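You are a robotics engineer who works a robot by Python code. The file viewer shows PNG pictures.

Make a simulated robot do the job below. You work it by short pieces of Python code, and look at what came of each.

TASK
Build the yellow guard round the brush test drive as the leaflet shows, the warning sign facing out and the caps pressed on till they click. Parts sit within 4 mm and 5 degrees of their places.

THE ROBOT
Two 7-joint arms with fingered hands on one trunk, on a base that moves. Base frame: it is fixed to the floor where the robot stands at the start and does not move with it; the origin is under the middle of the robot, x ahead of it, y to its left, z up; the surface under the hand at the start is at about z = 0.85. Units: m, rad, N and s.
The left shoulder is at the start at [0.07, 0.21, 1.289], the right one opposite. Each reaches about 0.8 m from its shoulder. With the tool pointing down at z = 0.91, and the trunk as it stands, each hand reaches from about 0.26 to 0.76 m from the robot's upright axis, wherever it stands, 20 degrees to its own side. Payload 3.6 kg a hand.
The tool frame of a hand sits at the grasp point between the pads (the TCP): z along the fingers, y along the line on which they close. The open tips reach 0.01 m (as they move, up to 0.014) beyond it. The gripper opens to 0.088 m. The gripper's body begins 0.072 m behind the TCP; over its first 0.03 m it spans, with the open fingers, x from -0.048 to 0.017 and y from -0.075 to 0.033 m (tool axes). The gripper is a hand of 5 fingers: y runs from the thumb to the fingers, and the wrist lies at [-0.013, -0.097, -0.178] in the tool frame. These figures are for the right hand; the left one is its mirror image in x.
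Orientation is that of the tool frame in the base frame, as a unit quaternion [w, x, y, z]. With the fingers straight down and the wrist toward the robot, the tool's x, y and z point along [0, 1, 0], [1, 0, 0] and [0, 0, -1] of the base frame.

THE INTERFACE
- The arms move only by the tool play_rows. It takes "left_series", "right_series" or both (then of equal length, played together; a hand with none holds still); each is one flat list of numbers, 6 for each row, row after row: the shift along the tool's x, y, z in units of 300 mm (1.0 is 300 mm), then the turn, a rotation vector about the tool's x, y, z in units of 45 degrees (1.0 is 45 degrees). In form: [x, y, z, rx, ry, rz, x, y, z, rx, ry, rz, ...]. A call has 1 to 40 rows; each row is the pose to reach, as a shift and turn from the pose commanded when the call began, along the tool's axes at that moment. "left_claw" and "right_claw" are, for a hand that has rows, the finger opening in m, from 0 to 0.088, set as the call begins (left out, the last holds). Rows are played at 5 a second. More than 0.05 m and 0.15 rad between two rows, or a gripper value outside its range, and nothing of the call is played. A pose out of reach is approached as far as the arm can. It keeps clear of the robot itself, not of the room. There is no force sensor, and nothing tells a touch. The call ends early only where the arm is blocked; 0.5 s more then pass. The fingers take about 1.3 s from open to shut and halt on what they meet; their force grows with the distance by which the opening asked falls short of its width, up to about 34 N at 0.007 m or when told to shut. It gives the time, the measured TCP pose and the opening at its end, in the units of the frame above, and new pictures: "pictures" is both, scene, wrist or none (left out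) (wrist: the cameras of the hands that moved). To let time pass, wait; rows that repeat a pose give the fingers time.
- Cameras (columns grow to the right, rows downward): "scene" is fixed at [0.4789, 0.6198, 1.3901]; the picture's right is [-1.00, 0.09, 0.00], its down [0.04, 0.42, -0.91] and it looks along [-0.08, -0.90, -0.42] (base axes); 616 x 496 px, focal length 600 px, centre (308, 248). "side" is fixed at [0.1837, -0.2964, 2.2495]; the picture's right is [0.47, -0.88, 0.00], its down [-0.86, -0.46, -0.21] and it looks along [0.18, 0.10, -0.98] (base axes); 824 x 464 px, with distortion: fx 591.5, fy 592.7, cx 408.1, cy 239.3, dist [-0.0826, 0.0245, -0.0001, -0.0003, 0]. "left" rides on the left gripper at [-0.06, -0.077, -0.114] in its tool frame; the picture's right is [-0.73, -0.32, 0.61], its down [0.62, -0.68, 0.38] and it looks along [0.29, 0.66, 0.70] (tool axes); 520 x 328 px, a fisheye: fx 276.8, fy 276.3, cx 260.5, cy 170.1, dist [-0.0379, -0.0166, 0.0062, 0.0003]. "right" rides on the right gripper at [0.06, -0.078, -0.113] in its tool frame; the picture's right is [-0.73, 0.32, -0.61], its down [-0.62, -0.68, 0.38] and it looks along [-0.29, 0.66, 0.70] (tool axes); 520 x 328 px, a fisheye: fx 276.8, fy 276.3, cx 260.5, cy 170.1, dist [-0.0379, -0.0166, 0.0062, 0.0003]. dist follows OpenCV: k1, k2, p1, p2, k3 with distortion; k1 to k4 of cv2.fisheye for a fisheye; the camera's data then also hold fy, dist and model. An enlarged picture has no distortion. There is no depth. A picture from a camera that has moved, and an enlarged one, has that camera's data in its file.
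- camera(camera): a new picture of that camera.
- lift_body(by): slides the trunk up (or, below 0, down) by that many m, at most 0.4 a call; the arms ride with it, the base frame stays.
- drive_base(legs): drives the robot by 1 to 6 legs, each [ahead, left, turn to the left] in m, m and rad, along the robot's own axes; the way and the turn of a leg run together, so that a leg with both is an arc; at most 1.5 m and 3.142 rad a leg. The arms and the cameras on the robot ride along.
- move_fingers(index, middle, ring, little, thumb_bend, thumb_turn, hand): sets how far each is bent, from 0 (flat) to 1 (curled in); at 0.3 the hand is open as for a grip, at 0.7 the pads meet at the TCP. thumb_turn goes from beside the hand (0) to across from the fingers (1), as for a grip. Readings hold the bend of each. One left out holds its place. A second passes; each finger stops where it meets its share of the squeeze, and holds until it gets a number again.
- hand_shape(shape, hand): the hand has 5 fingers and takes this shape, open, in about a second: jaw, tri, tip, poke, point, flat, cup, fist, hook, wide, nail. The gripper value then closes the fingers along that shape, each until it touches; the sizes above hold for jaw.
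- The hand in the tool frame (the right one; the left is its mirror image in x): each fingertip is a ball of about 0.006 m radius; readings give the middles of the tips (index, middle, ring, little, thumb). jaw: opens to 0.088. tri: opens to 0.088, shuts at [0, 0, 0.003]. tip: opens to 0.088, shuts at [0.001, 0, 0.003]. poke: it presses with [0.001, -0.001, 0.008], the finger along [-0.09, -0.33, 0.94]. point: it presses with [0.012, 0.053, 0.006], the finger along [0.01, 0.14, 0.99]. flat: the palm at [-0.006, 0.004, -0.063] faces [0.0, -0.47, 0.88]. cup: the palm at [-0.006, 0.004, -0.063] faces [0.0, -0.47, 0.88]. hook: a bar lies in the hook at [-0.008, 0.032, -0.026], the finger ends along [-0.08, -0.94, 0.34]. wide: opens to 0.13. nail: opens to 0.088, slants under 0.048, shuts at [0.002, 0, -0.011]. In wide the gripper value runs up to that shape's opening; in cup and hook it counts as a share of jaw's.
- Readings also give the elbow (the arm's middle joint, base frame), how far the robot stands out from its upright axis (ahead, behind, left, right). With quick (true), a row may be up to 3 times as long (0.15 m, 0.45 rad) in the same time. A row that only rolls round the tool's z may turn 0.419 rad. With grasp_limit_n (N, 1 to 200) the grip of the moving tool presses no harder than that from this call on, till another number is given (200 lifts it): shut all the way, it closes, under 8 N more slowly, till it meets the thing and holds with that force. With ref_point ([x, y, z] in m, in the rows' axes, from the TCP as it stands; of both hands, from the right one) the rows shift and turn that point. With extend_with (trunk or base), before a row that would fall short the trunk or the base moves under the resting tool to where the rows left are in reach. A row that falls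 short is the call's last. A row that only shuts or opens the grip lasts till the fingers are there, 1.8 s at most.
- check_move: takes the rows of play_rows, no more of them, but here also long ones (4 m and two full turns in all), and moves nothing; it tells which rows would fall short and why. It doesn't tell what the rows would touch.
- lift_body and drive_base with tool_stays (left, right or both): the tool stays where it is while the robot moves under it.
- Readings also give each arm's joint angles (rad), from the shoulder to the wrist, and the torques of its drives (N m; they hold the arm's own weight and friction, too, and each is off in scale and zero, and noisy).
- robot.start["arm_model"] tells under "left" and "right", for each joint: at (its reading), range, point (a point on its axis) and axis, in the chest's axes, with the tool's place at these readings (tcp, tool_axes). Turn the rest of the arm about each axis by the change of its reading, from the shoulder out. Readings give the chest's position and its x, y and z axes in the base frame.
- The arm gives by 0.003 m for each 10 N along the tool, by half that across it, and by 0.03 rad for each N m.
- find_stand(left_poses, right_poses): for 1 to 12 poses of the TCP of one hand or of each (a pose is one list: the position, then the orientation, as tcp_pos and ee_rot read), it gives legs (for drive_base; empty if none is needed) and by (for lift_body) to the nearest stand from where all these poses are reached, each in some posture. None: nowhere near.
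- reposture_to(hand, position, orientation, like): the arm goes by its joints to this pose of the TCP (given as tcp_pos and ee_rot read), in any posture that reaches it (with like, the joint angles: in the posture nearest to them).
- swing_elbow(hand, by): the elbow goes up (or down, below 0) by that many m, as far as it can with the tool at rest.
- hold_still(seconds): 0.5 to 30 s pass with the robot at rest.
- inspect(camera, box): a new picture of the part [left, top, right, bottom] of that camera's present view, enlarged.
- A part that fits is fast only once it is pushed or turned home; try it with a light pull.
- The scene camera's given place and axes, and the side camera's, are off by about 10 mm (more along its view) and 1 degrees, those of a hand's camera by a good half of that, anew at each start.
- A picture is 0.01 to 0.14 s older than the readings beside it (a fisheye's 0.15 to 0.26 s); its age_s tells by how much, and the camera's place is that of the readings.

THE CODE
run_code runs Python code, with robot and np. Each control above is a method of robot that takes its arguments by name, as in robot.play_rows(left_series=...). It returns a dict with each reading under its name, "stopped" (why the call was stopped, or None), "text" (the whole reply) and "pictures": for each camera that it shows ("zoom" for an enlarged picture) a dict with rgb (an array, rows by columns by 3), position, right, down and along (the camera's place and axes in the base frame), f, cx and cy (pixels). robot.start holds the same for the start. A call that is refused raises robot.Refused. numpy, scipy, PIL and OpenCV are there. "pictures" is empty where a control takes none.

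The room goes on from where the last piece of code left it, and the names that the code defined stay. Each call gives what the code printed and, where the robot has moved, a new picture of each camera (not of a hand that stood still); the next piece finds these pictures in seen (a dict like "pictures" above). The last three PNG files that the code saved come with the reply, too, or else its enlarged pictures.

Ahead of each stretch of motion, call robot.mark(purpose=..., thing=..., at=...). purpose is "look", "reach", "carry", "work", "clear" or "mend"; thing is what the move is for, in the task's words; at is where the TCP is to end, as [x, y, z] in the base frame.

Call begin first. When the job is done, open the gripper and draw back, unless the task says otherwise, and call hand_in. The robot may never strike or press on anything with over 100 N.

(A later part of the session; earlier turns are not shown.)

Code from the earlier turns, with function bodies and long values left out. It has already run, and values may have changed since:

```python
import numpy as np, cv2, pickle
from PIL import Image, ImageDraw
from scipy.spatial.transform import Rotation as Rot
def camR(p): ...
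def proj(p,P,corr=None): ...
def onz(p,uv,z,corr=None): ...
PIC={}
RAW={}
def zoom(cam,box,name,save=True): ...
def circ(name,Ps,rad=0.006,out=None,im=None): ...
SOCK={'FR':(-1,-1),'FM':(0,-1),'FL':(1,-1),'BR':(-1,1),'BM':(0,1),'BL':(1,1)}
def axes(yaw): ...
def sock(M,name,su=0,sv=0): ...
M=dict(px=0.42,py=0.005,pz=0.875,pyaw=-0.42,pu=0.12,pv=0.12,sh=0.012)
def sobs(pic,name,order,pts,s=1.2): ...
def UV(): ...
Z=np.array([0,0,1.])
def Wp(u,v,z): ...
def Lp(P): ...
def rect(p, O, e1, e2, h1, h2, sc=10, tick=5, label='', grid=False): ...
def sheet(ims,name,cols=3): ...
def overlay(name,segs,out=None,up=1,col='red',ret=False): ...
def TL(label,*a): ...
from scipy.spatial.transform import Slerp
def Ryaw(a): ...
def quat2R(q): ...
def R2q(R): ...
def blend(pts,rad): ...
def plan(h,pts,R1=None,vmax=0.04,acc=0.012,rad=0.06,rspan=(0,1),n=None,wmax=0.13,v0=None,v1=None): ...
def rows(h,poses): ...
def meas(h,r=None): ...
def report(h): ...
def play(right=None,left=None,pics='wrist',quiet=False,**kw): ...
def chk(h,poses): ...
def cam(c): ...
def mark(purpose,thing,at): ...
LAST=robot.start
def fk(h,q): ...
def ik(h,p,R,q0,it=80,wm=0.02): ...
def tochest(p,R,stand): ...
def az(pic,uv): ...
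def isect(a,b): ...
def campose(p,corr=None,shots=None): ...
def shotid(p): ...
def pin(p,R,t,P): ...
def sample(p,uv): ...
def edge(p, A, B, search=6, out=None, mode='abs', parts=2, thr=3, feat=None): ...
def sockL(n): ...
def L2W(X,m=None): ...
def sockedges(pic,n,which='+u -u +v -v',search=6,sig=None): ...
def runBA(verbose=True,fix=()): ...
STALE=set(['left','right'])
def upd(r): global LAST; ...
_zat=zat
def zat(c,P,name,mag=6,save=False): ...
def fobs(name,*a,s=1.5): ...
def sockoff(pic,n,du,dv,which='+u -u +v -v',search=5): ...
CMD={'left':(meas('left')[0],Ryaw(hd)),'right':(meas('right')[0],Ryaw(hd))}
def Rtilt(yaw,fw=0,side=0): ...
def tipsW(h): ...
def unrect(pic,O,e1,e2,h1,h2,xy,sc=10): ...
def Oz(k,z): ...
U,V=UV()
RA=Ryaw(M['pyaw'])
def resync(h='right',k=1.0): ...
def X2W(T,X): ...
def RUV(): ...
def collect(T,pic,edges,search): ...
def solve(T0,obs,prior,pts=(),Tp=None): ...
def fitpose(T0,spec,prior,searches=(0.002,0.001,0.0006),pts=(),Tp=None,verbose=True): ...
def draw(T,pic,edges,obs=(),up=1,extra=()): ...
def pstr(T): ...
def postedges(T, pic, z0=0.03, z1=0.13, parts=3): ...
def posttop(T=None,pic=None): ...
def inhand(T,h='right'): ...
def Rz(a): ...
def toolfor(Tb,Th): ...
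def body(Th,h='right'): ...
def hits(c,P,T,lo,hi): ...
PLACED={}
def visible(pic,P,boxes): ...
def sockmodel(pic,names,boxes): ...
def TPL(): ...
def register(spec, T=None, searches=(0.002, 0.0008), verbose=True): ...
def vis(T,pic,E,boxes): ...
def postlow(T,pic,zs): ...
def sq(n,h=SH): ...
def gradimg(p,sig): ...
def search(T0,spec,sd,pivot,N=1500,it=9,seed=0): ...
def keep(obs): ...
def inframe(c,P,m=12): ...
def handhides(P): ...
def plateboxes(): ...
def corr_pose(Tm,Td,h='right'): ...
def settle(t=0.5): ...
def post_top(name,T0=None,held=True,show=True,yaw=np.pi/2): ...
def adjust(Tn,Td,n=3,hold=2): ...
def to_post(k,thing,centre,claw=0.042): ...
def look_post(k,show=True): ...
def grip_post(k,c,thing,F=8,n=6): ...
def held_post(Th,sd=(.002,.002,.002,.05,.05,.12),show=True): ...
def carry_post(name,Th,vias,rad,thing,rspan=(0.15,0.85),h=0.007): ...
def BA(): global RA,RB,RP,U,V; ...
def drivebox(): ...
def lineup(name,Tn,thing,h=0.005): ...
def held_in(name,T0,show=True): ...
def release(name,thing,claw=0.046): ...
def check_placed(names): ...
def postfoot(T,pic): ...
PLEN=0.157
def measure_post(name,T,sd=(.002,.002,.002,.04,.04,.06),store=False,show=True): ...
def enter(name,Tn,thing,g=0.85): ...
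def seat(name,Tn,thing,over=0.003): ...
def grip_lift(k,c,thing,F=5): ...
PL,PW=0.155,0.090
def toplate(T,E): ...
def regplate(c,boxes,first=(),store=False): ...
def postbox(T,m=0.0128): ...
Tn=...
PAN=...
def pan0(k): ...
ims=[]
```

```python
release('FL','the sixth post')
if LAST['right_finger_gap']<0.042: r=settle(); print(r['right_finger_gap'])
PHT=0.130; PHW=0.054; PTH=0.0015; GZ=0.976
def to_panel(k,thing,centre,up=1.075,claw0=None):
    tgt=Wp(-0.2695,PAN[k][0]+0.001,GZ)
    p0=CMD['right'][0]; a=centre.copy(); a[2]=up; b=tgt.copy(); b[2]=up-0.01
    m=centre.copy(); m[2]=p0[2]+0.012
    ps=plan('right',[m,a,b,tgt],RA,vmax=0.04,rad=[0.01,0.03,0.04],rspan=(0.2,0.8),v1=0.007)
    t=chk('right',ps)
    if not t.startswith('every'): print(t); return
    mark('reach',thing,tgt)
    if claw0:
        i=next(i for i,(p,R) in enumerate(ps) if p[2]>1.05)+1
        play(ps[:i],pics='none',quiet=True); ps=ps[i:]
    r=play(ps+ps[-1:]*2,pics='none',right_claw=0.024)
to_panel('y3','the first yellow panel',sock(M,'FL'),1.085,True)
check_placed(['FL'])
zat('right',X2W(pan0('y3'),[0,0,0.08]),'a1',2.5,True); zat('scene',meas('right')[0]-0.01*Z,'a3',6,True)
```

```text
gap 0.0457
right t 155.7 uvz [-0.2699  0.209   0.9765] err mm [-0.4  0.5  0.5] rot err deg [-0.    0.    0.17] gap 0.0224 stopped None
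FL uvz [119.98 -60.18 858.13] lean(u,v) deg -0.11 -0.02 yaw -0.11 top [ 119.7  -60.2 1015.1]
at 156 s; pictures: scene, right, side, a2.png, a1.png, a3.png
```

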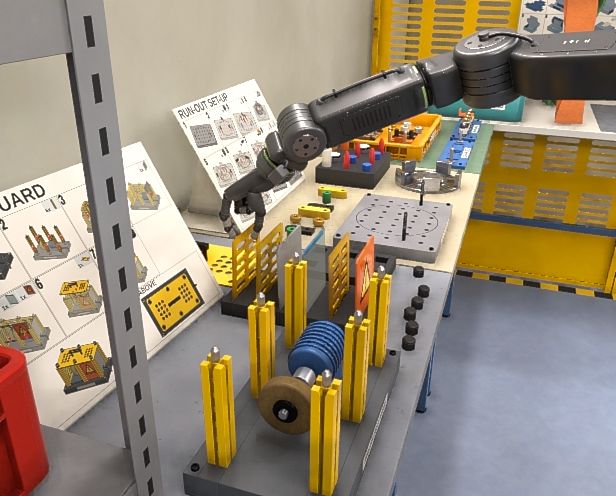

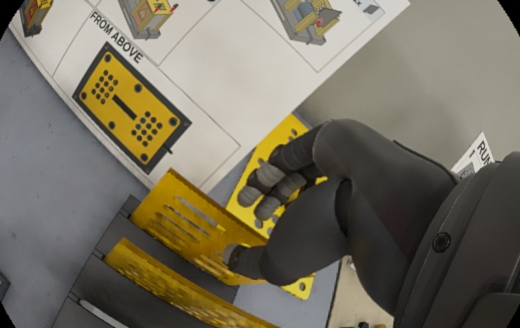

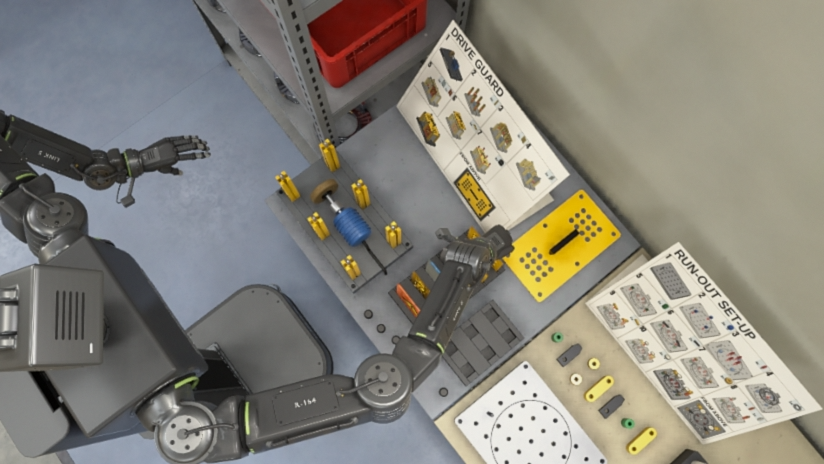

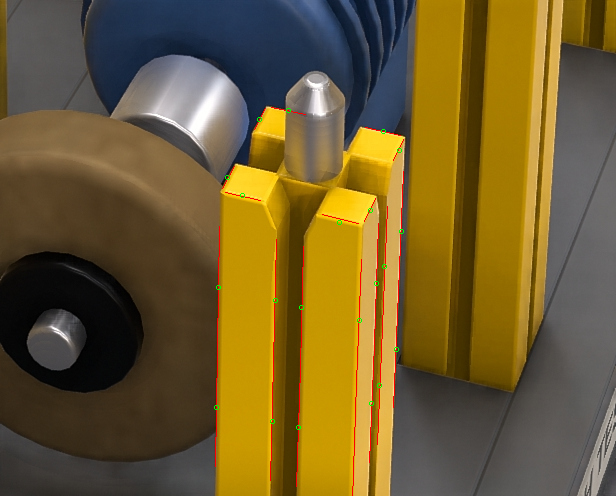

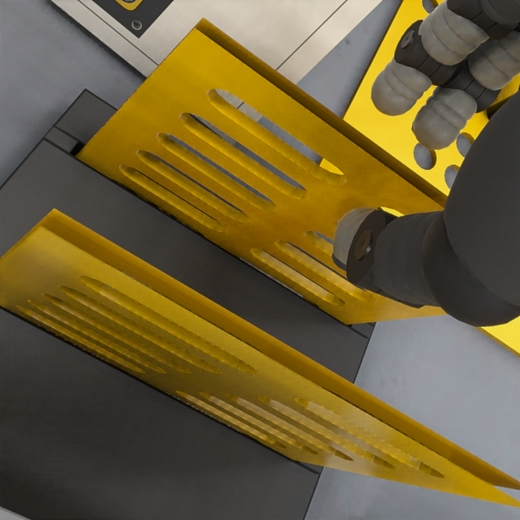

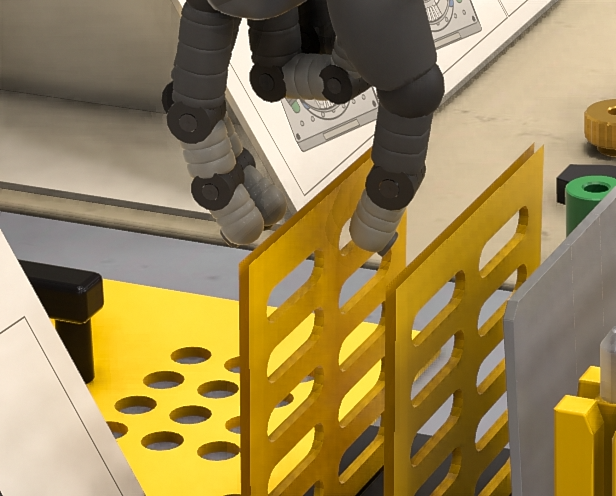

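```python
pan = r'''
def paneledges(T,pic,kind,boxes=(),zmin=0):
    p=PIC[pic]; c=T[1].T@(campose(p)[1]-T[0]); s=np.sign(c[0]); x=s*PTH; E=[]; o=dict(parts=1)
    zs=[0.005,0.03,0.06,0.095,0.125]
    for sy in(-1,1):
        for a,b in zip(zs[:-1],zs[1:]):
            E.append(([x,sy*PHW,a],[x,sy*PHW,b],o))
            if c[1]*sy>PHW+0.15*abs(c[0]) and kind!='win': E.append(([-x,sy*PHW,a],[-x,sy*PHW,b],o))
    w=0.045 if kind=='win' else 0.049
    ys=np.linspace(-w,w,6)
    for a,b in zip(ys[:-1],ys[1:]):
        if not(kind=='grey' and abs(a+b)<0.05): E+=[([x,a,0],[x,b,0],o)]*2
        if abs(a+b)>0.03:
            E.append(([x,a,PHT],[x,b,PHT],o))
            if c[2]>PHT+0.03: E.append(([-x,a,PHT],[-x,b,PHT],o))
    if kind=='y':
        for k in range(1,7):
            for sy in(-1,1):
                for dz in(-0.0052,0.0052):
                    z=PHT*k/7+dz; E.append(([x,sy*0.012,z],[x,sy*0.036,z],o))
    E=[e for e in E if min(e[0][2],e[1][2])>=zmin]
    bx=list(boxes)
    if p['cam']=='right':
        E=[e for e in E if not any(handhides(X2W(T,X),-3) for X in(e[0],e[1]))]
    else: bx.append((meas('right'),[-0.048,-0.04,-0.2],[0.02,0.035,-0.02])); bx.append((meas('right'),[-0.016,-0.025,-0.03],[0.016,0.025,0.011]))
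    return vis(T,pic,E,bx)
def handhides(P,m=-14):
    u,v=proj(RAW['right'],P)
    poly=np.array([(238,195),(275,140),(330,112),(420,130),(520,140),(520,328),(380,328),(340,275),(290,290),(225,272),(222,245),(262,240)],np.float32)
    return cv2.pointPolygonTest(poly,(float(u),float(v)),True)>m
def held_panel(Th,kind,sd=(.002,.002,.002,.04,.06,.06),show=True,boxes=()):
    T0=body(Th)
    zat('right',X2W(T0,[0,0.01,0.075]),'g1',2.6); zat('right',X2W(T0,[0,0.03,0.01]),'g2',5); zat('scene',X2W(T0,[0,0,0.065]),'gc',4)
    spec=[(n,lambda T,n:paneledges(T,n,kind,boxes)) for n in('g1','g2','gc')]
    Ts=search(T0,spec,sd,[0,0,0.118],N=3000)
    T,obs=fitpose(Ts,spec,[.003,.003,.003,.03,.03,.05],(0.001,0.0006))
    print(pstr(T)); print('tips in panel frame',np.round((tipsW('right')-T[0])@T[1]*1e3,1)[[0,1,4]].ravel())
    if show: sheet([draw(T,n,ed(T,n),obs) for n,ed in spec],'a1')
    return T
def rackboxes(skip=()): return [(pan0(k),[-PTH,-PHW,0],[PTH,PHW,PHT]) for k in PAN if k not in skip]+[((Wp(-0.27,0.1,0),RUV()),[-0.125,-0.065,0.8],[0.125,0.065,0.876])]
'''
open('/workdir/pan.py','w').write(pan); exec(pan)
GONE=[]
def grip_panel(k,thing,kind,F=12):
    p,R=CMD['right']; mark('reach',thing,p)
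    r=play([(p,R)]*5,pics='none',right_claw=0.0,grasp_limit_n=F); print(np.array(r['right_fingertips'])[[0,1,4]].ravel())
    Th=inhand((pan0(k)[0],RUV())); GONE.append(k)
    p=p+0.05*Z; mark('carry',thing,p)
    ps=plan('right',[p],R,vmax=0.02,acc=0.006)
    r=play(ps+ps[-1:]*2,pics='none'); print(np.array(r['right_fingertips'])[[0,1,4]].ravel())
    return held_panel(Th,kind,boxes=rackboxes(GONE)+plateboxes())
T=grip_panel('y3','the first yellow panel','y')
```

```text
right t 158.2 uvz [-0.2701  0.2091  0.9764] err mm [-0.6  0.6  0.4] rot err deg [-0.    0.    0.17] gap 0.0002 stopped None
[ 0.0061  0.0042  0.0028 -0.0067  0.0047  0.003  -0.0007 -0.0073  0.0022]
right t 159.9 uvz [-0.2705  0.2084  1.0266] err mm [-1.  -0.1  0.6] rot err deg [-0.    0.    0.17] gap 0.0002 stopped None
[ 0.0061  0.0042  0.0028 -0.0067  0.0047  0.003  -0.0007 -0.0073  0.0022]
  fit n 85 med 0.34 out 0 sd mm [0.05 0.09 0.11] deg [0.08 0.04 0.07]
uvz [-271.65  203.67  903.08] lean(u,v) deg 1.10 2.69 yaw -0.94
tips in panel frame [  3.1   5.  121.1   3.9  -7.8 120.7  -8.2  -2.1 121. ]
at 160 s; pictures: scene, right, side, a1.png
```

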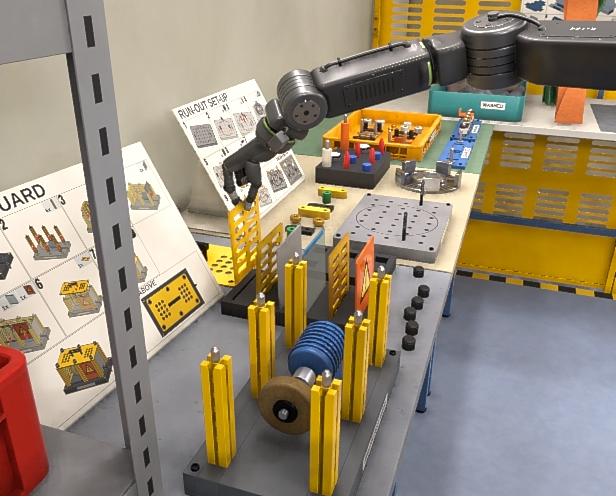

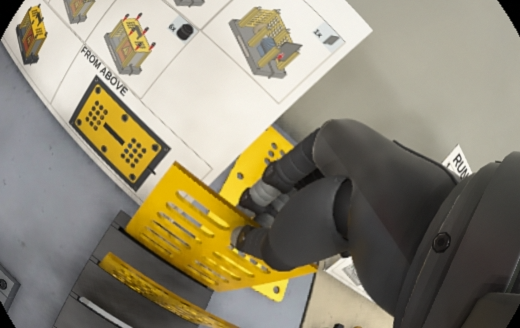

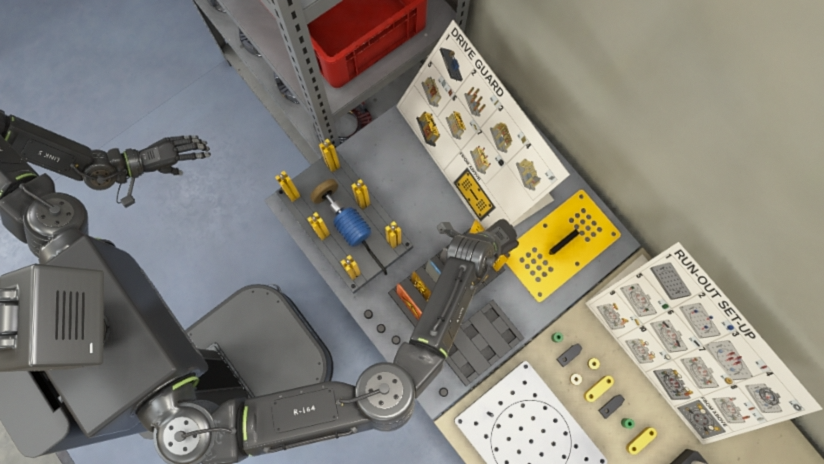

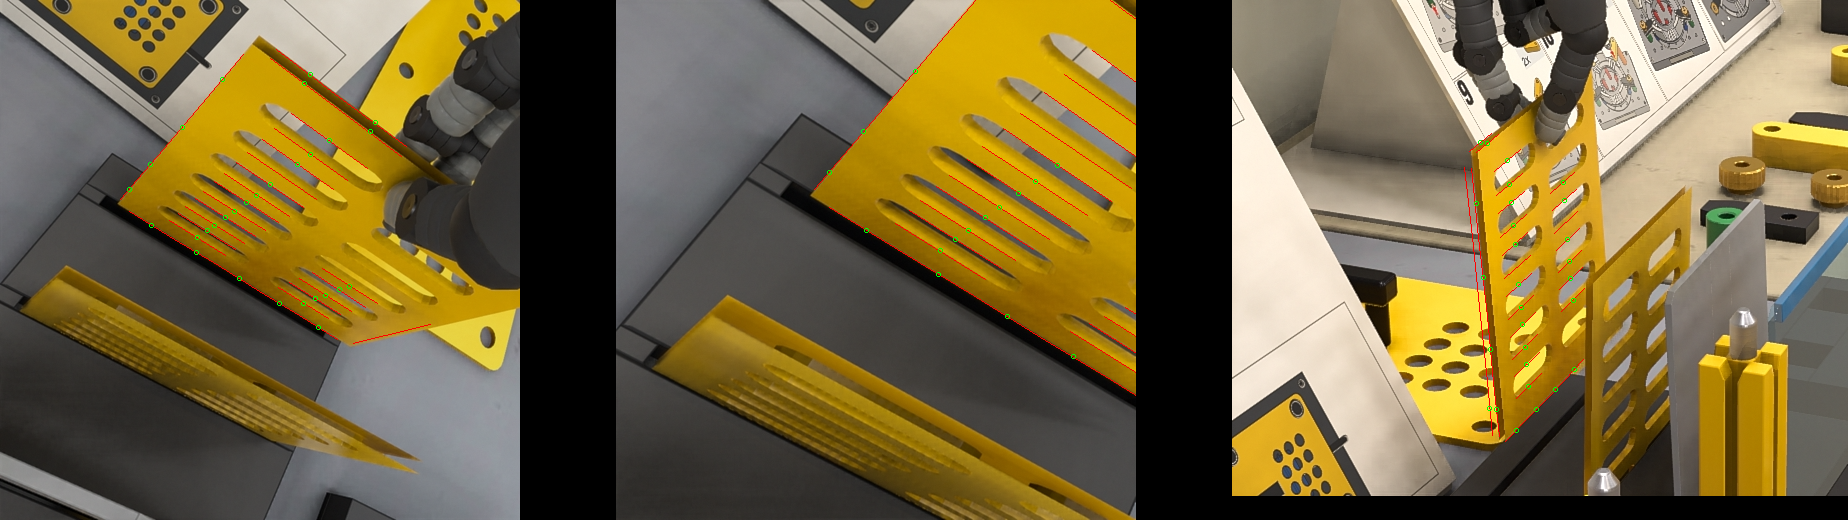

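```python
r=settle(); print(np.array(r['right_fingertips'])[[0,1,4]].ravel())
Th=inhand(T); T0=body(Th)
zat('right',X2W(T0,[0,0.01,0.075]),'g1',2.6); zat('right',X2W(T0,[0,0.03,0.01]),'g2',5); zat('scene',X2W(T0,[0,0,0.065]),'gc',4)
sheet([Image.fromarray(PIC[n]['rgb']).resize((int(PIC[n]['rgb'].shape[1]*1.6),int(PIC[n]['rgb'].shape[0]*1.6)),Image.BICUBIC) for n in('g1','gc')],'a1')
```

```text
[ 0.0061  0.0042  0.0028 -0.0075  0.0036  0.0026 -0.0007 -0.0073  0.0022]
at 160 s; pictures: scene, side, a1.png
```

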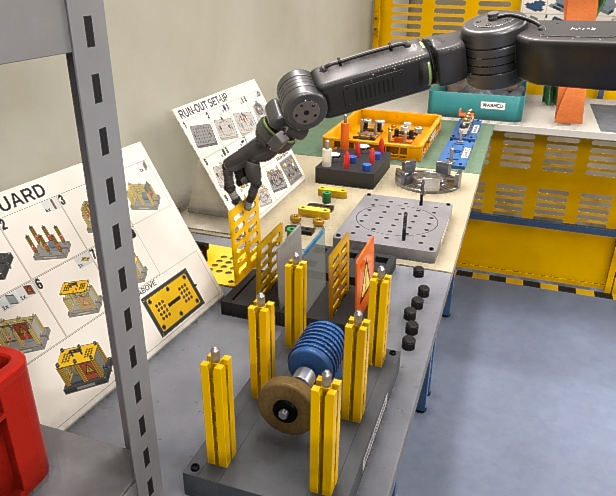

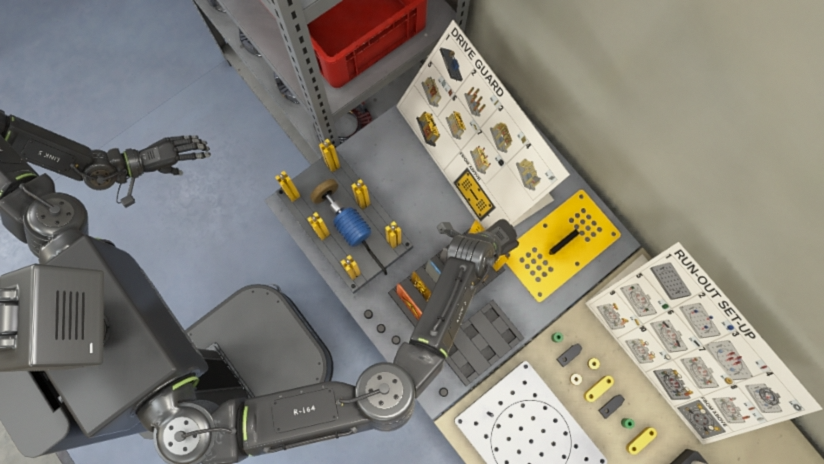

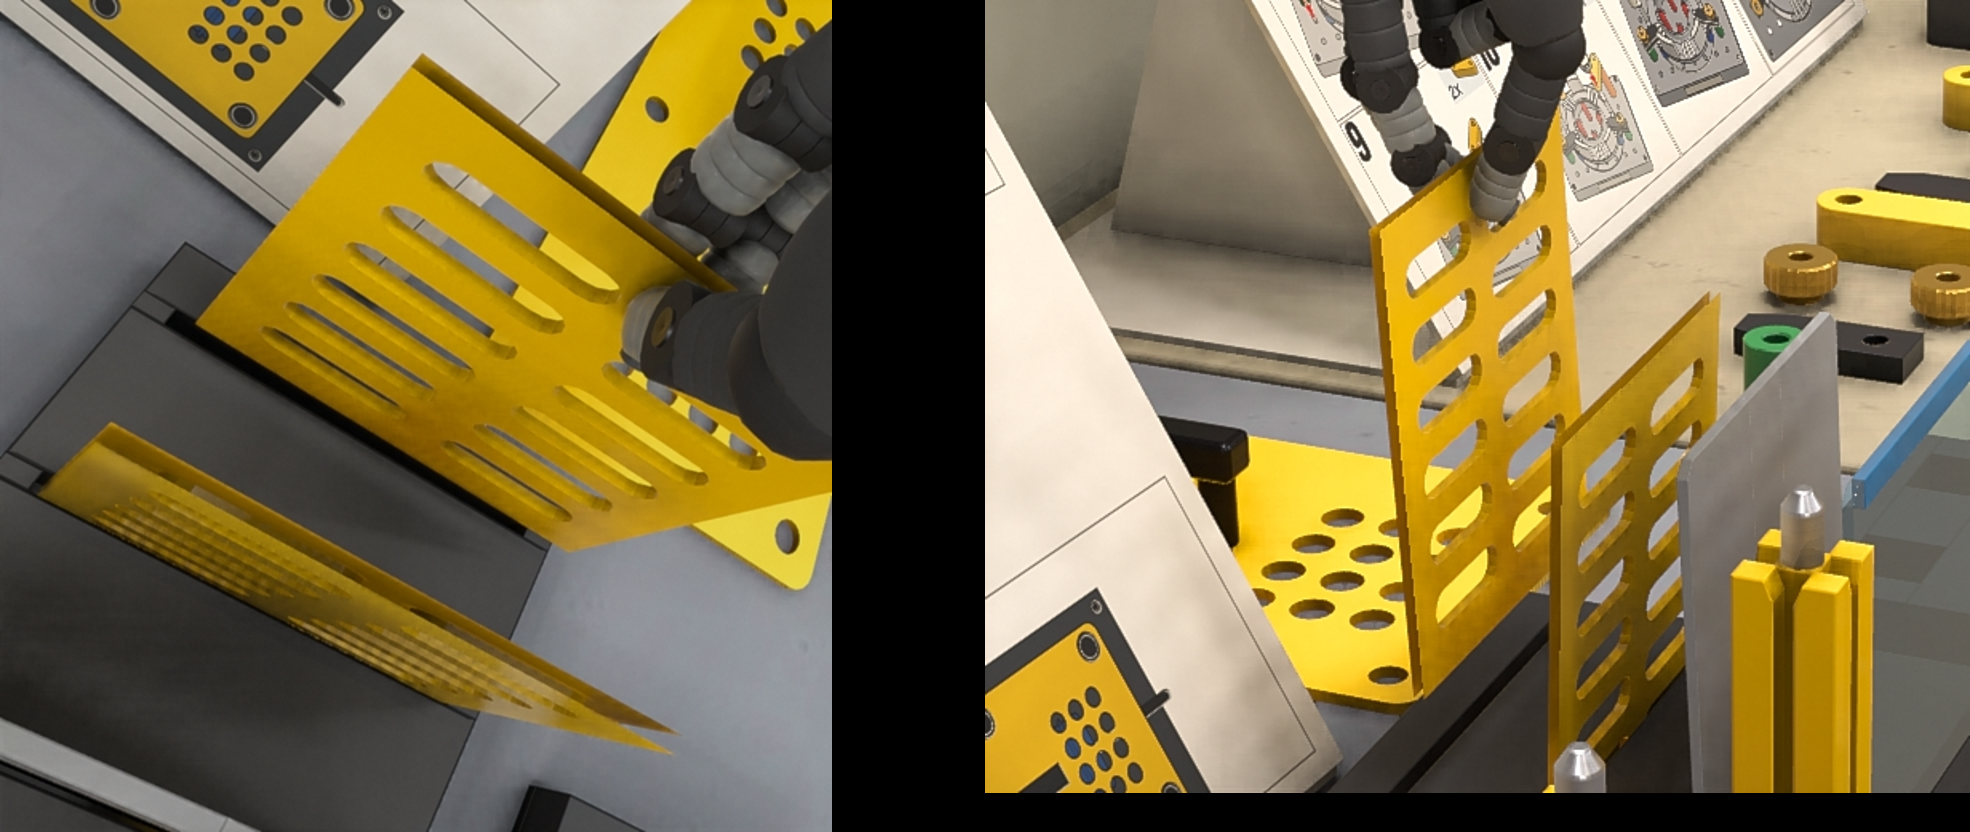

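```python
for H_ in(0.128,0.130,0.132):
    pts=[('g1',[-PTH,PHW,H_],(412,67)),('g1',[-PTH,PHW,0],(197,324)),('g1',[-PTH,-PHW,0],(568,551)),('gc',[-PTH,PHW,H_],(396,236)),('gc',[-PTH,PHW,0],(438,696))]
    pts=[(a,np.array(b),np.array(c)/1.6,1) for a,b,c in pts]
    T,r_,sd=solve(T0,[],[.02,.02,.02,.2,.2,.3],pts); print(H_,pstr(T),np.round(r_,1))
pts=[(a,np.array([b[0],b[1],min(b[2],0.130)]),c,d) for a,b,c,d in pts]; T,r_,sd=solve(T0,[],[.02,.02,.02,.2,.2,.3],pts)
sheet([rect(n,X2W(T,[-PTH,0,0.065]),-T[1][:,1],T[1][:,2],60,72,5,label=n) for n in('g1','gc')],'a1')
```

```text
0.128 uvz [-271.7   202.51  907.16] lean(u,v) deg 1.05 2.87 yaw -0.60 [ 0.1  0.5 -2.3  0.2  1.   0.3 -6.4  0.3 -2.3 -0.6]
0.13 uvz [-272.21  202.93  906.23] lean(u,v) deg 1.29 2.30 yaw -0.79 [-0.2  0.5 -0.7  0.3  1.3  0.4 -5.2 -1.5 -3.   1.1]
0.132 uvz [-272.04  202.77  906.75] lean(u,v) deg 1.23 1.60 yaw -0.72 [-0.1  0.8 -1.1  0.2  1.4  0.4 -1.5 -7.1 -2.8  0.2]
at 160 s; pictures: a1.png
```

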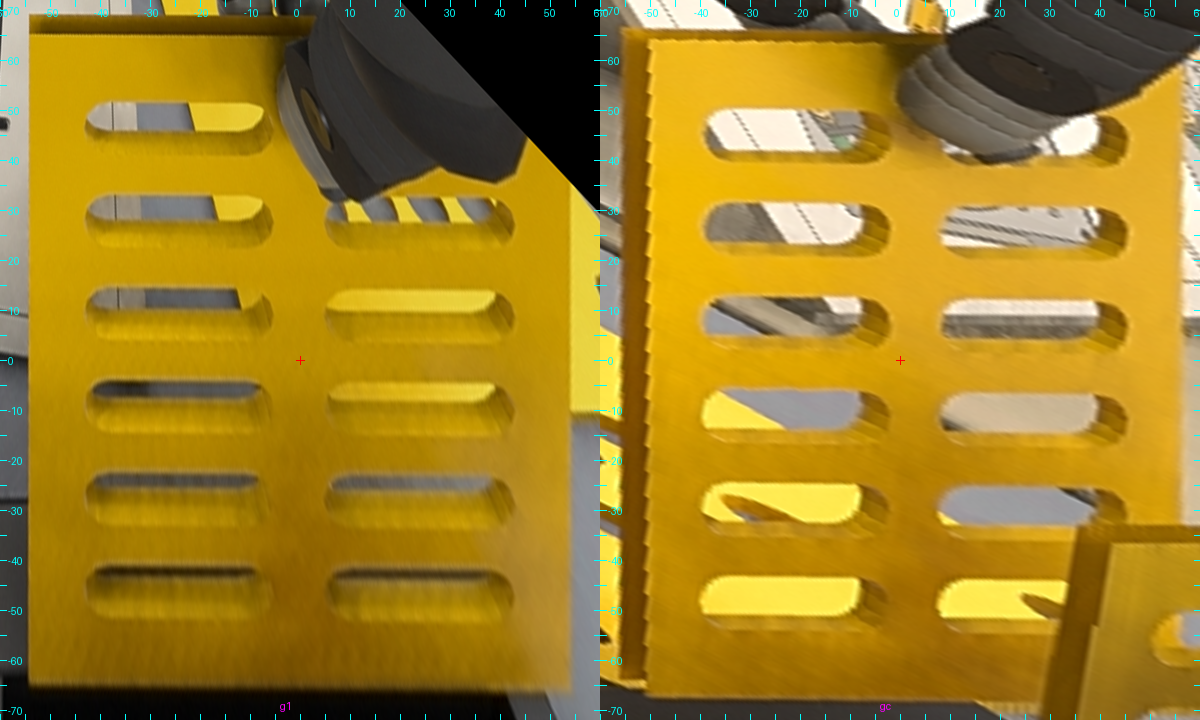

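```python
pan2 = r'''
_pe=paneledges
def paneledges(T,pic,kind,boxes=(),zmin=0):
    E=_pe(T,pic,kind,boxes,zmin)
    if kind=='y':
        low={round(PHT*k/7-0.0052,5) for k in range(1,7)}
        E=[e for e in E if not(e[0][2]==e[1][2] and round(e[0][2],5) in low)]
    return E
SLOT={'backR':('BR','BM',0),'backL':('BM','BL',0),'endL':('FL','BL',1),'endR':('FR','BR',1),'frontL':('FM','FL',0),'frontR':('FR','FM',0)}
PANELS={}
def slotpose(s,z):
    a,b,k=SLOT[s]; A=X2W(PLACED[a],[0,0,PLEN]); B=X2W(PLACED[b],[0,0,PLEN]); m=(A+B)/2; m[2]=z
    return (m,Rz(k*np.pi/2)@RUV())
def panbox(T,m=0.001): return (T,[-PTH-m,-PHW-m,-m],[PTH+m,PHW+m,PHT+m])
def pinbox(T): return (T,[-.0047,-.0047,PLEN],[.0047,.0047,PLEN+0.017])
def postbox(T,m=0.0128): return (T,[-m,-m,-0.004],[m,m,PLEN+0.0005])
def plateboxes(): return drivebox()+[postbox(t) for t in PLACED.values()]+[pinbox(t) for t in PLACED.values()]+[panbox(t) for t in PANELS.values()]
def zat(c,P,name,mag=6,save=False):
    if c in STALE: cam(c); STALE.discard(c)
    if c not in('left','right'): return _zat(c,P,name,mag,save)
    p=RAW[c]; u,v=proj(p,np.array(P,float)); H,W=p['rgb'].shape[:2]; w=W/mag/2
    e=0
    if v<w: e=max(0,3-v); v=max(v,3)
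    if v>H-w: e=max(0,v-(H-3)); v=min(v,H-3)
    w=w+e*0.7; u=np.clip(u,w*0.5,W-w*0.5); h=min(w,v,H-v); w=min(w,u,W-u)
    return zoom(c,[u-w,v-h,u+w,v+h],name,save)
def postspec(nm,n,boxes,zs=(.10,.125,.148)):
    T=PLACED[n]; ob=[b for b in boxes if not(b[0] is T and b[1][2]<0)]
    E=vis(T,nm,postlow(T,nm,list(zs))+posttop(),ob)
    if PIC[nm]['cam']=='right': E=[e for e in E if not any(handhides(X2W(T,X),-5) for X in(e[0],e[1]))]
    if PIC[nm]['cam']=='left': E=[e for e in E if e[0][2]!=e[1][2] or (e[0][1]==e[1][1] and e[0][1]>0.0119) or (e[0][0]==e[1][0] and e[0][0]<-0.0119)]
    return toplate(T,E)
def regposts(c,names,boxes):
    sp=[]
    for n in names:
        P=X2W(PLACED[n],[0,0,PLEN-0.012])
        if not inframe(c,P,-40): continue
        nm='rp'+c+n; zat(c,P,nm,6 if c=='right' else 8); sp.append((nm,postspec(nm,n,boxes)))
    return register(sp,searches=(0.002,0.001,0.0007)) if sp else []
def postlines(n):
    T=PLACED[n]; return [X2W(T,[e[0],e[1]]) for e in posttop()]
def measure_panel(s,T,kind,sd=(.002,.002,.002,.03,.04,.04),show=True,zmin=0):
    a,b,k=SLOT[s]; lo=max(0.01,zmin)
    zat('right',X2W(T,[0,0.01,0.075]),'g1',2.6); zat('right',X2W(T,[0,0.04,lo]),'g2',5); zat('scene',X2W(T,[0,0,(lo+0.1)/2]),'gc',4); zat('scene',X2W(T,[0,0,lo]),'gc2',6)
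    zat('left',X2W(T,[0,0,lo]),'gl',4.5); zat('side',X2W(T,[0,0,0.07]),'gs',6)
    bx=plateboxes(); f=lambda T,n:paneledges(T,n,kind,bx,zmin)
    spec=[(n,f) for n in('g1','g2','gc','gc2','gl')]
    Ts=search(T,spec[:2],sd,[0,0,0.118],N=2500)
    o1=regposts('right',[a,b]+[n for n in PLACED if n not in(a,b)],bx+[panbox(Ts)])
    o2=regposts('left',list(PLACED),bx+[panbox(Ts)])
    Ts=search(Ts,spec,[.0015,.0015,.0015,.008,.012,.012],[0,0,0.05],N=1500)
    Tn,obs=fitpose(Ts,spec,[.003,.003,.003,.03,.03,.05],(0.001,0.0007))
    print(pstr(Tn)); offs(s,Tn)
    if show:
        ex=postlines(a)+postlines(b)
        sheet([draw(Tn,n,f(Tn,n),obs,1,ex) for n in('g1','g2','gl','gc','gc2')]+[draw(Tn,'gs',_pe(Tn,'gs','grey'),(),0.75,ex)],'a1')
    return Tn
def offs(s,Tn):
    Td=slotpose(s,1.015); o=lambda X:np.round((X2W(Tn,X)-Td[0])@Td[1]*1e3,2)
    print('  corners (across, along, up) mm:',o([0,PHW,0]),o([0,-PHW,0]),'top mid',o([0,0,PHT]))
def carry_panel(s,Th,kind,vias,rad,thing,rspan=(0.15,0.85),z=1.036):
    Td=slotpose(s,z); pt,Rt=toolfor(Td,Th); dz=pt[2]-z
    pts=[Wp(u,v,zz+dz) for u,v,zz in vias]
    ps=plan('right',pts+[pt+0.02*Z,pt],Rt,vmax=0.036,rad=list(rad)+[0.03],rspan=rspan,v1=0.006)
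    t=chk('right',ps)
    if not t.startswith('every'): print(t); return
    mark('carry',thing,pt)
    r=play(ps+ps[-1:]*3,pics='none'); print(len(ps),np.array(r['right_fingertips'])[[0,1,4]].ravel())
    return measure_panel(s,body(Th),kind)
'''
open('/workdir/pan2.py','w').write(pan2); exec(pan2)
for n,(du,dv,yw) in {'FR':(.4,.2,0),'BR':(.1,-.3,0),'BM':(.2,.1,-1.24),'BL':(0,-.2,0),'FM':(0,-.2,0),'FL':(-.2,-.2,0)}.items():
    P=sock(M,n)+du*1e-3*U+dv*1e-3*V; P[2]=1.015-PLEN; PLACED[n]=(P,Rz(np.radians(yw))@RUV())
def held_panel(Th,kind,sd=(.002,.002,.002,.04,.06,.06),show=True,boxes=()):
    T0=body(Th)
    zat('right',X2W(T0,[0,0.01,0.075]),'g1',2.6); zat('right',X2W(T0,[0,0.03,0.01]),'g2',5); zat('scene',X2W(T0,[0,0,0.065]),'gc',4)
    spec=[(n,lambda T,n:paneledges(T,n,kind,boxes)) for n in('g1','g2','gc')]
    Ts=search(T0,spec[:2],sd,[0,0,0.118],N=3000)
    T,obs=fitpose(Ts,spec[:2],[.003,.003,.003,.03,.03,.05],(0.001,0.0006))
    print(pstr(T)); print('tips in panel frame',np.round((tipsW('right')-T[0])@T[1]*1e3,1)[[0,1,4]].ravel())
    if show: sheet([draw(T,n,ed(T,n),obs) for n,ed in spec],'a1')
    return T
T=held_panel(inhand(T),'y',(.001,.001,.001,.01,.01,.01),False,rackboxes(GONE))
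Th=inhand(T)
Tn=carry_panel('backR',Th,'y',[(-0.255,0.205,1.055)],[0.07],'the first yellow panel')
```

```text
fit n 43 med 0.17 out 0 sd mm [0.14 0.1  0.43] deg [0.08 0.07 0.08]
uvz [-271.82  202.83  905.83] lean(u,v) deg 1.16 2.39 yaw -0.98
tips in panel frame [  4.9   4.8 118.4   4.5  -8.8 118.3  -6.5  -2.2 118.4]
right t 164.3 uvz [-0.0626  0.0613  1.1587] err mm [-1.4  0.7  1.8] rot err deg [-0.21 -0.13 -0.29] gap 0.0002 stopped None
15 [ 0.0061  0.0042  0.0028 -0.0075  0.0036  0.0026 -0.0007 -0.0073  0.0022]
  reg right 45 mm [ 0.4  1.3 -0.2] deg [-0.05 -0.11  0.46] med 0.72
  reg left 83 mm [-0.9  0.2 -0.5] deg [ 0.05  0.06 -0.01] med 0.46
  fit n 118 med 0.52 out 5 sd mm [0.04 0.08 0.06] deg [0.06 0.03 0.04]
uvz [ -58.58   56.75 1036.8 ] lean(u,v) deg -1.56 1.59 yaw 0.98
  corners (across, along, up) mm: [-4.03 55.24 23.29] [ -2.27 -52.71  20.31] top mid [  0.46  -2.27 151.7 ]
at 164 s; pictures: scene, right, side, a1.png
```

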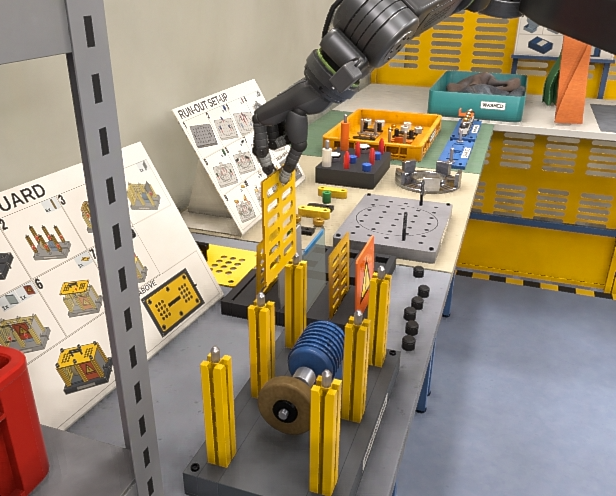

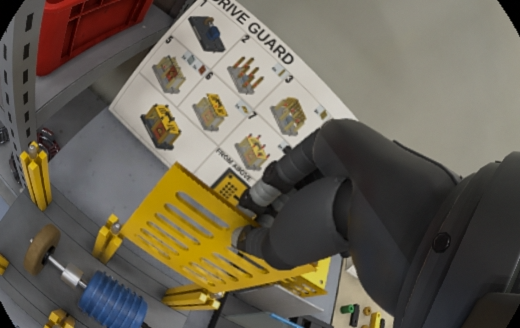

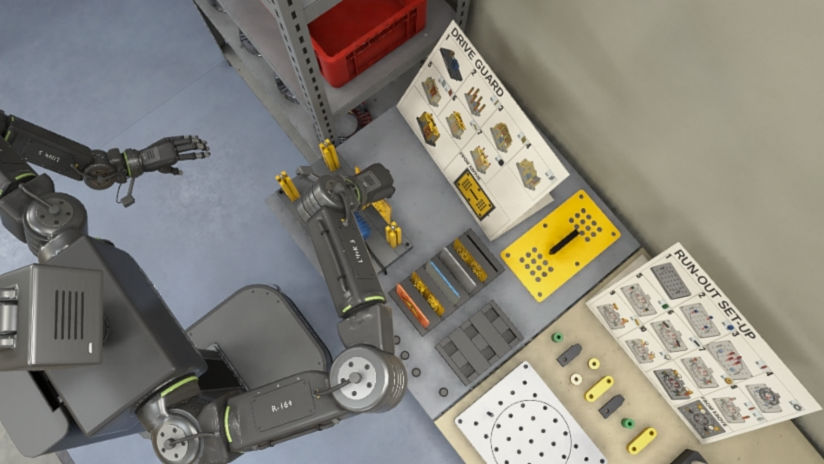

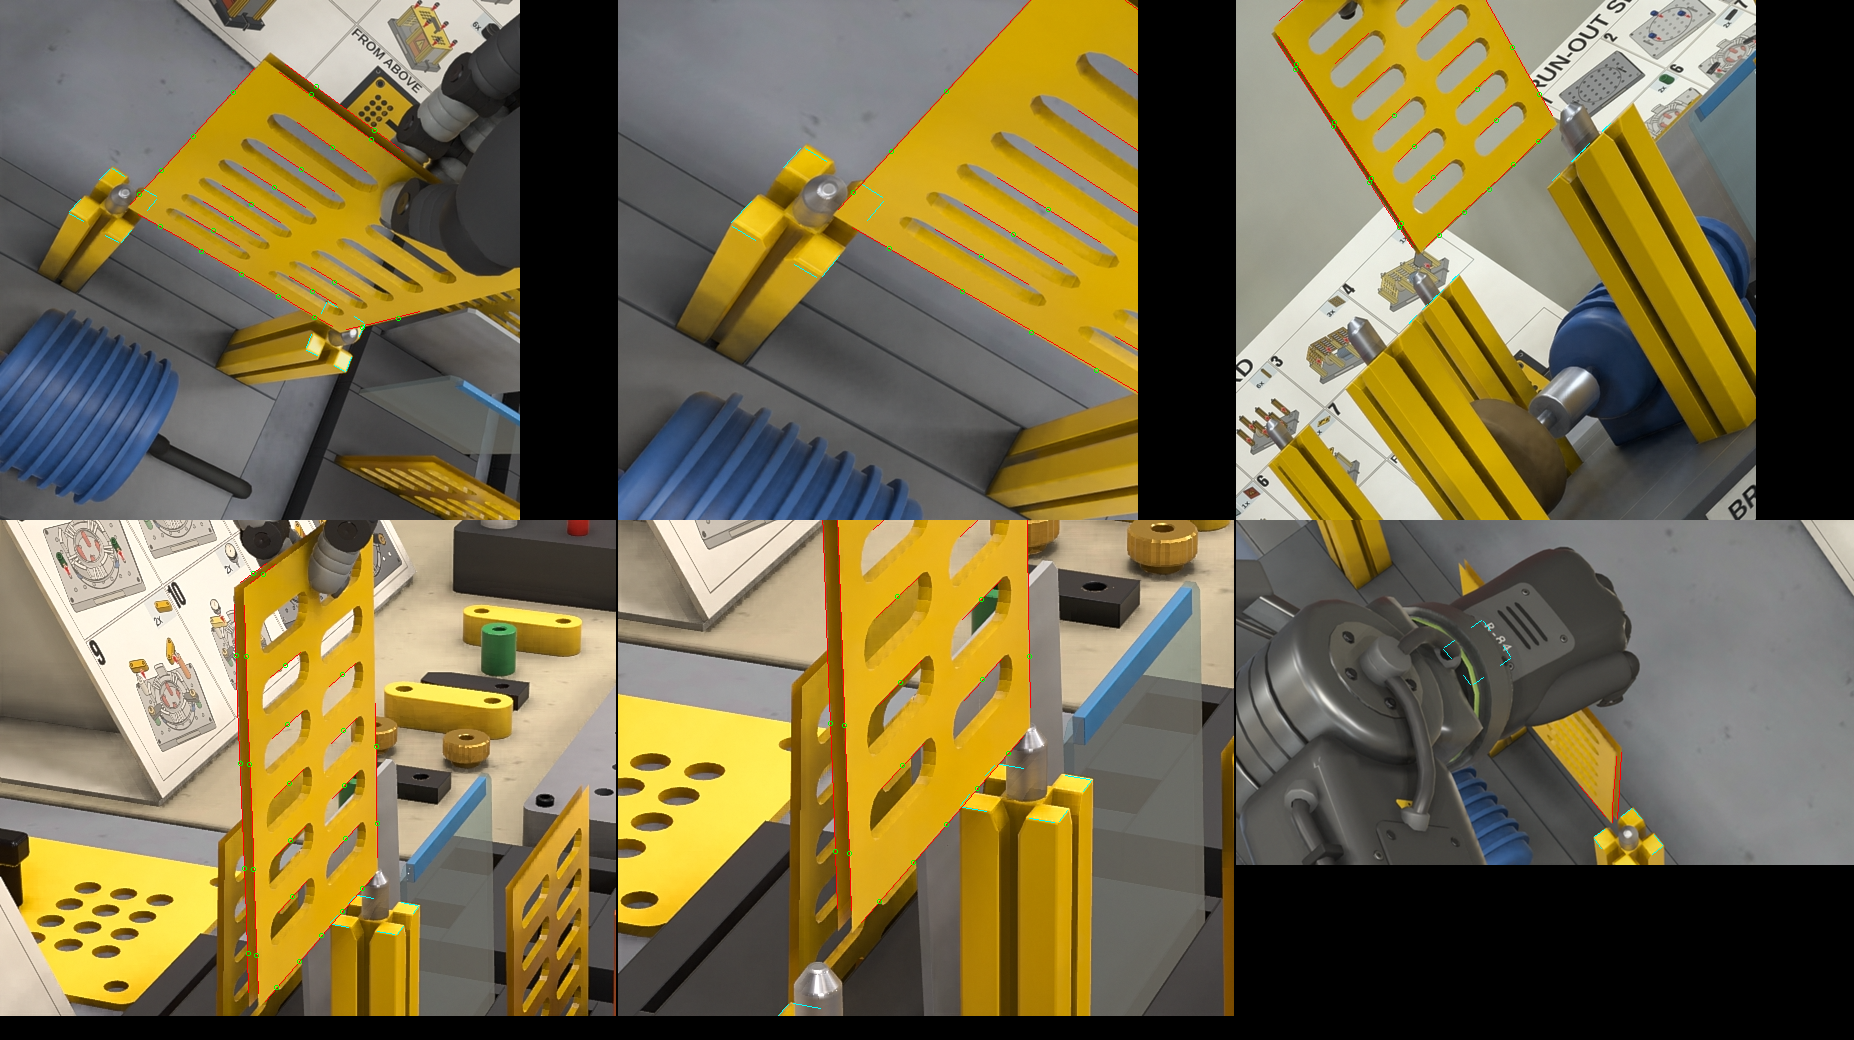

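```python
def lineup_panel(s,Tn,kind,thing,z=1.020,show=True):
    Td=slotpose(s,z); p,R=corr_pose(Tn,Td); dz=Tn[0][2]-z
    mark('carry',thing,p)
    p0,R0_=CMD['right']; Rh=Slerp([0,1],Rot.from_matrix([R0_,R]))(0.55).as_matrix()
    if dz>0.008: ps=[(p0+0.55*(p+dz*Z-p0)-0.001*Z,Rh),(p+(dz-0.003)*Z,R),(p+dz*0.55*Z,R),(p+dz*0.2*Z,R),(p,R)]
    else: ps=plan('right',[p],R,n=3)
    r=play(ps+ps[-1:]*3,pics='none'); print(np.array(r['right_fingertips'])[[0,1,4]].ravel())
    return measure_panel(s,Td,kind,(.001,.001,.001,.02,.025,.025),show)
Tn=lineup_panel('backR',Tn,'y','the first yellow panel')
```

```text
right t 165.9 uvz [-0.0593  0.061   1.1415] err mm [0.  0.6 1.3] rot err deg [ 0.04 -0.07 -0.14] gap 0.0003 stopped None
[ 0.0057  0.0025  0.0026 -0.0063  0.0045  0.0032 -0.001  -0.0074  0.0018]
  reg right 20 mm [ 0.9 -1.1 -2.1] deg [-0.04 -0.05  0.2 ] med 0.47
  reg left 83 mm [-0.9  0.  -0.4] deg [0.04 0.07 0.  ] med 0.44
  fit n 91 med 0.53 out 4 sd mm [0.05 0.09 0.06] deg [0.07 0.05 0.06]
uvz [ -60.91   58.52 1019.62] lean(u,v) deg 0.27 0.73 yaw 1.74
  corners (across, along, up) mm: [-3.02 52.91  4.38] [  0.26 -55.04   4.86] top mid [  0.28  -0.44 134.61]
at 166 s; pictures: scene, right, side, a1.png
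```

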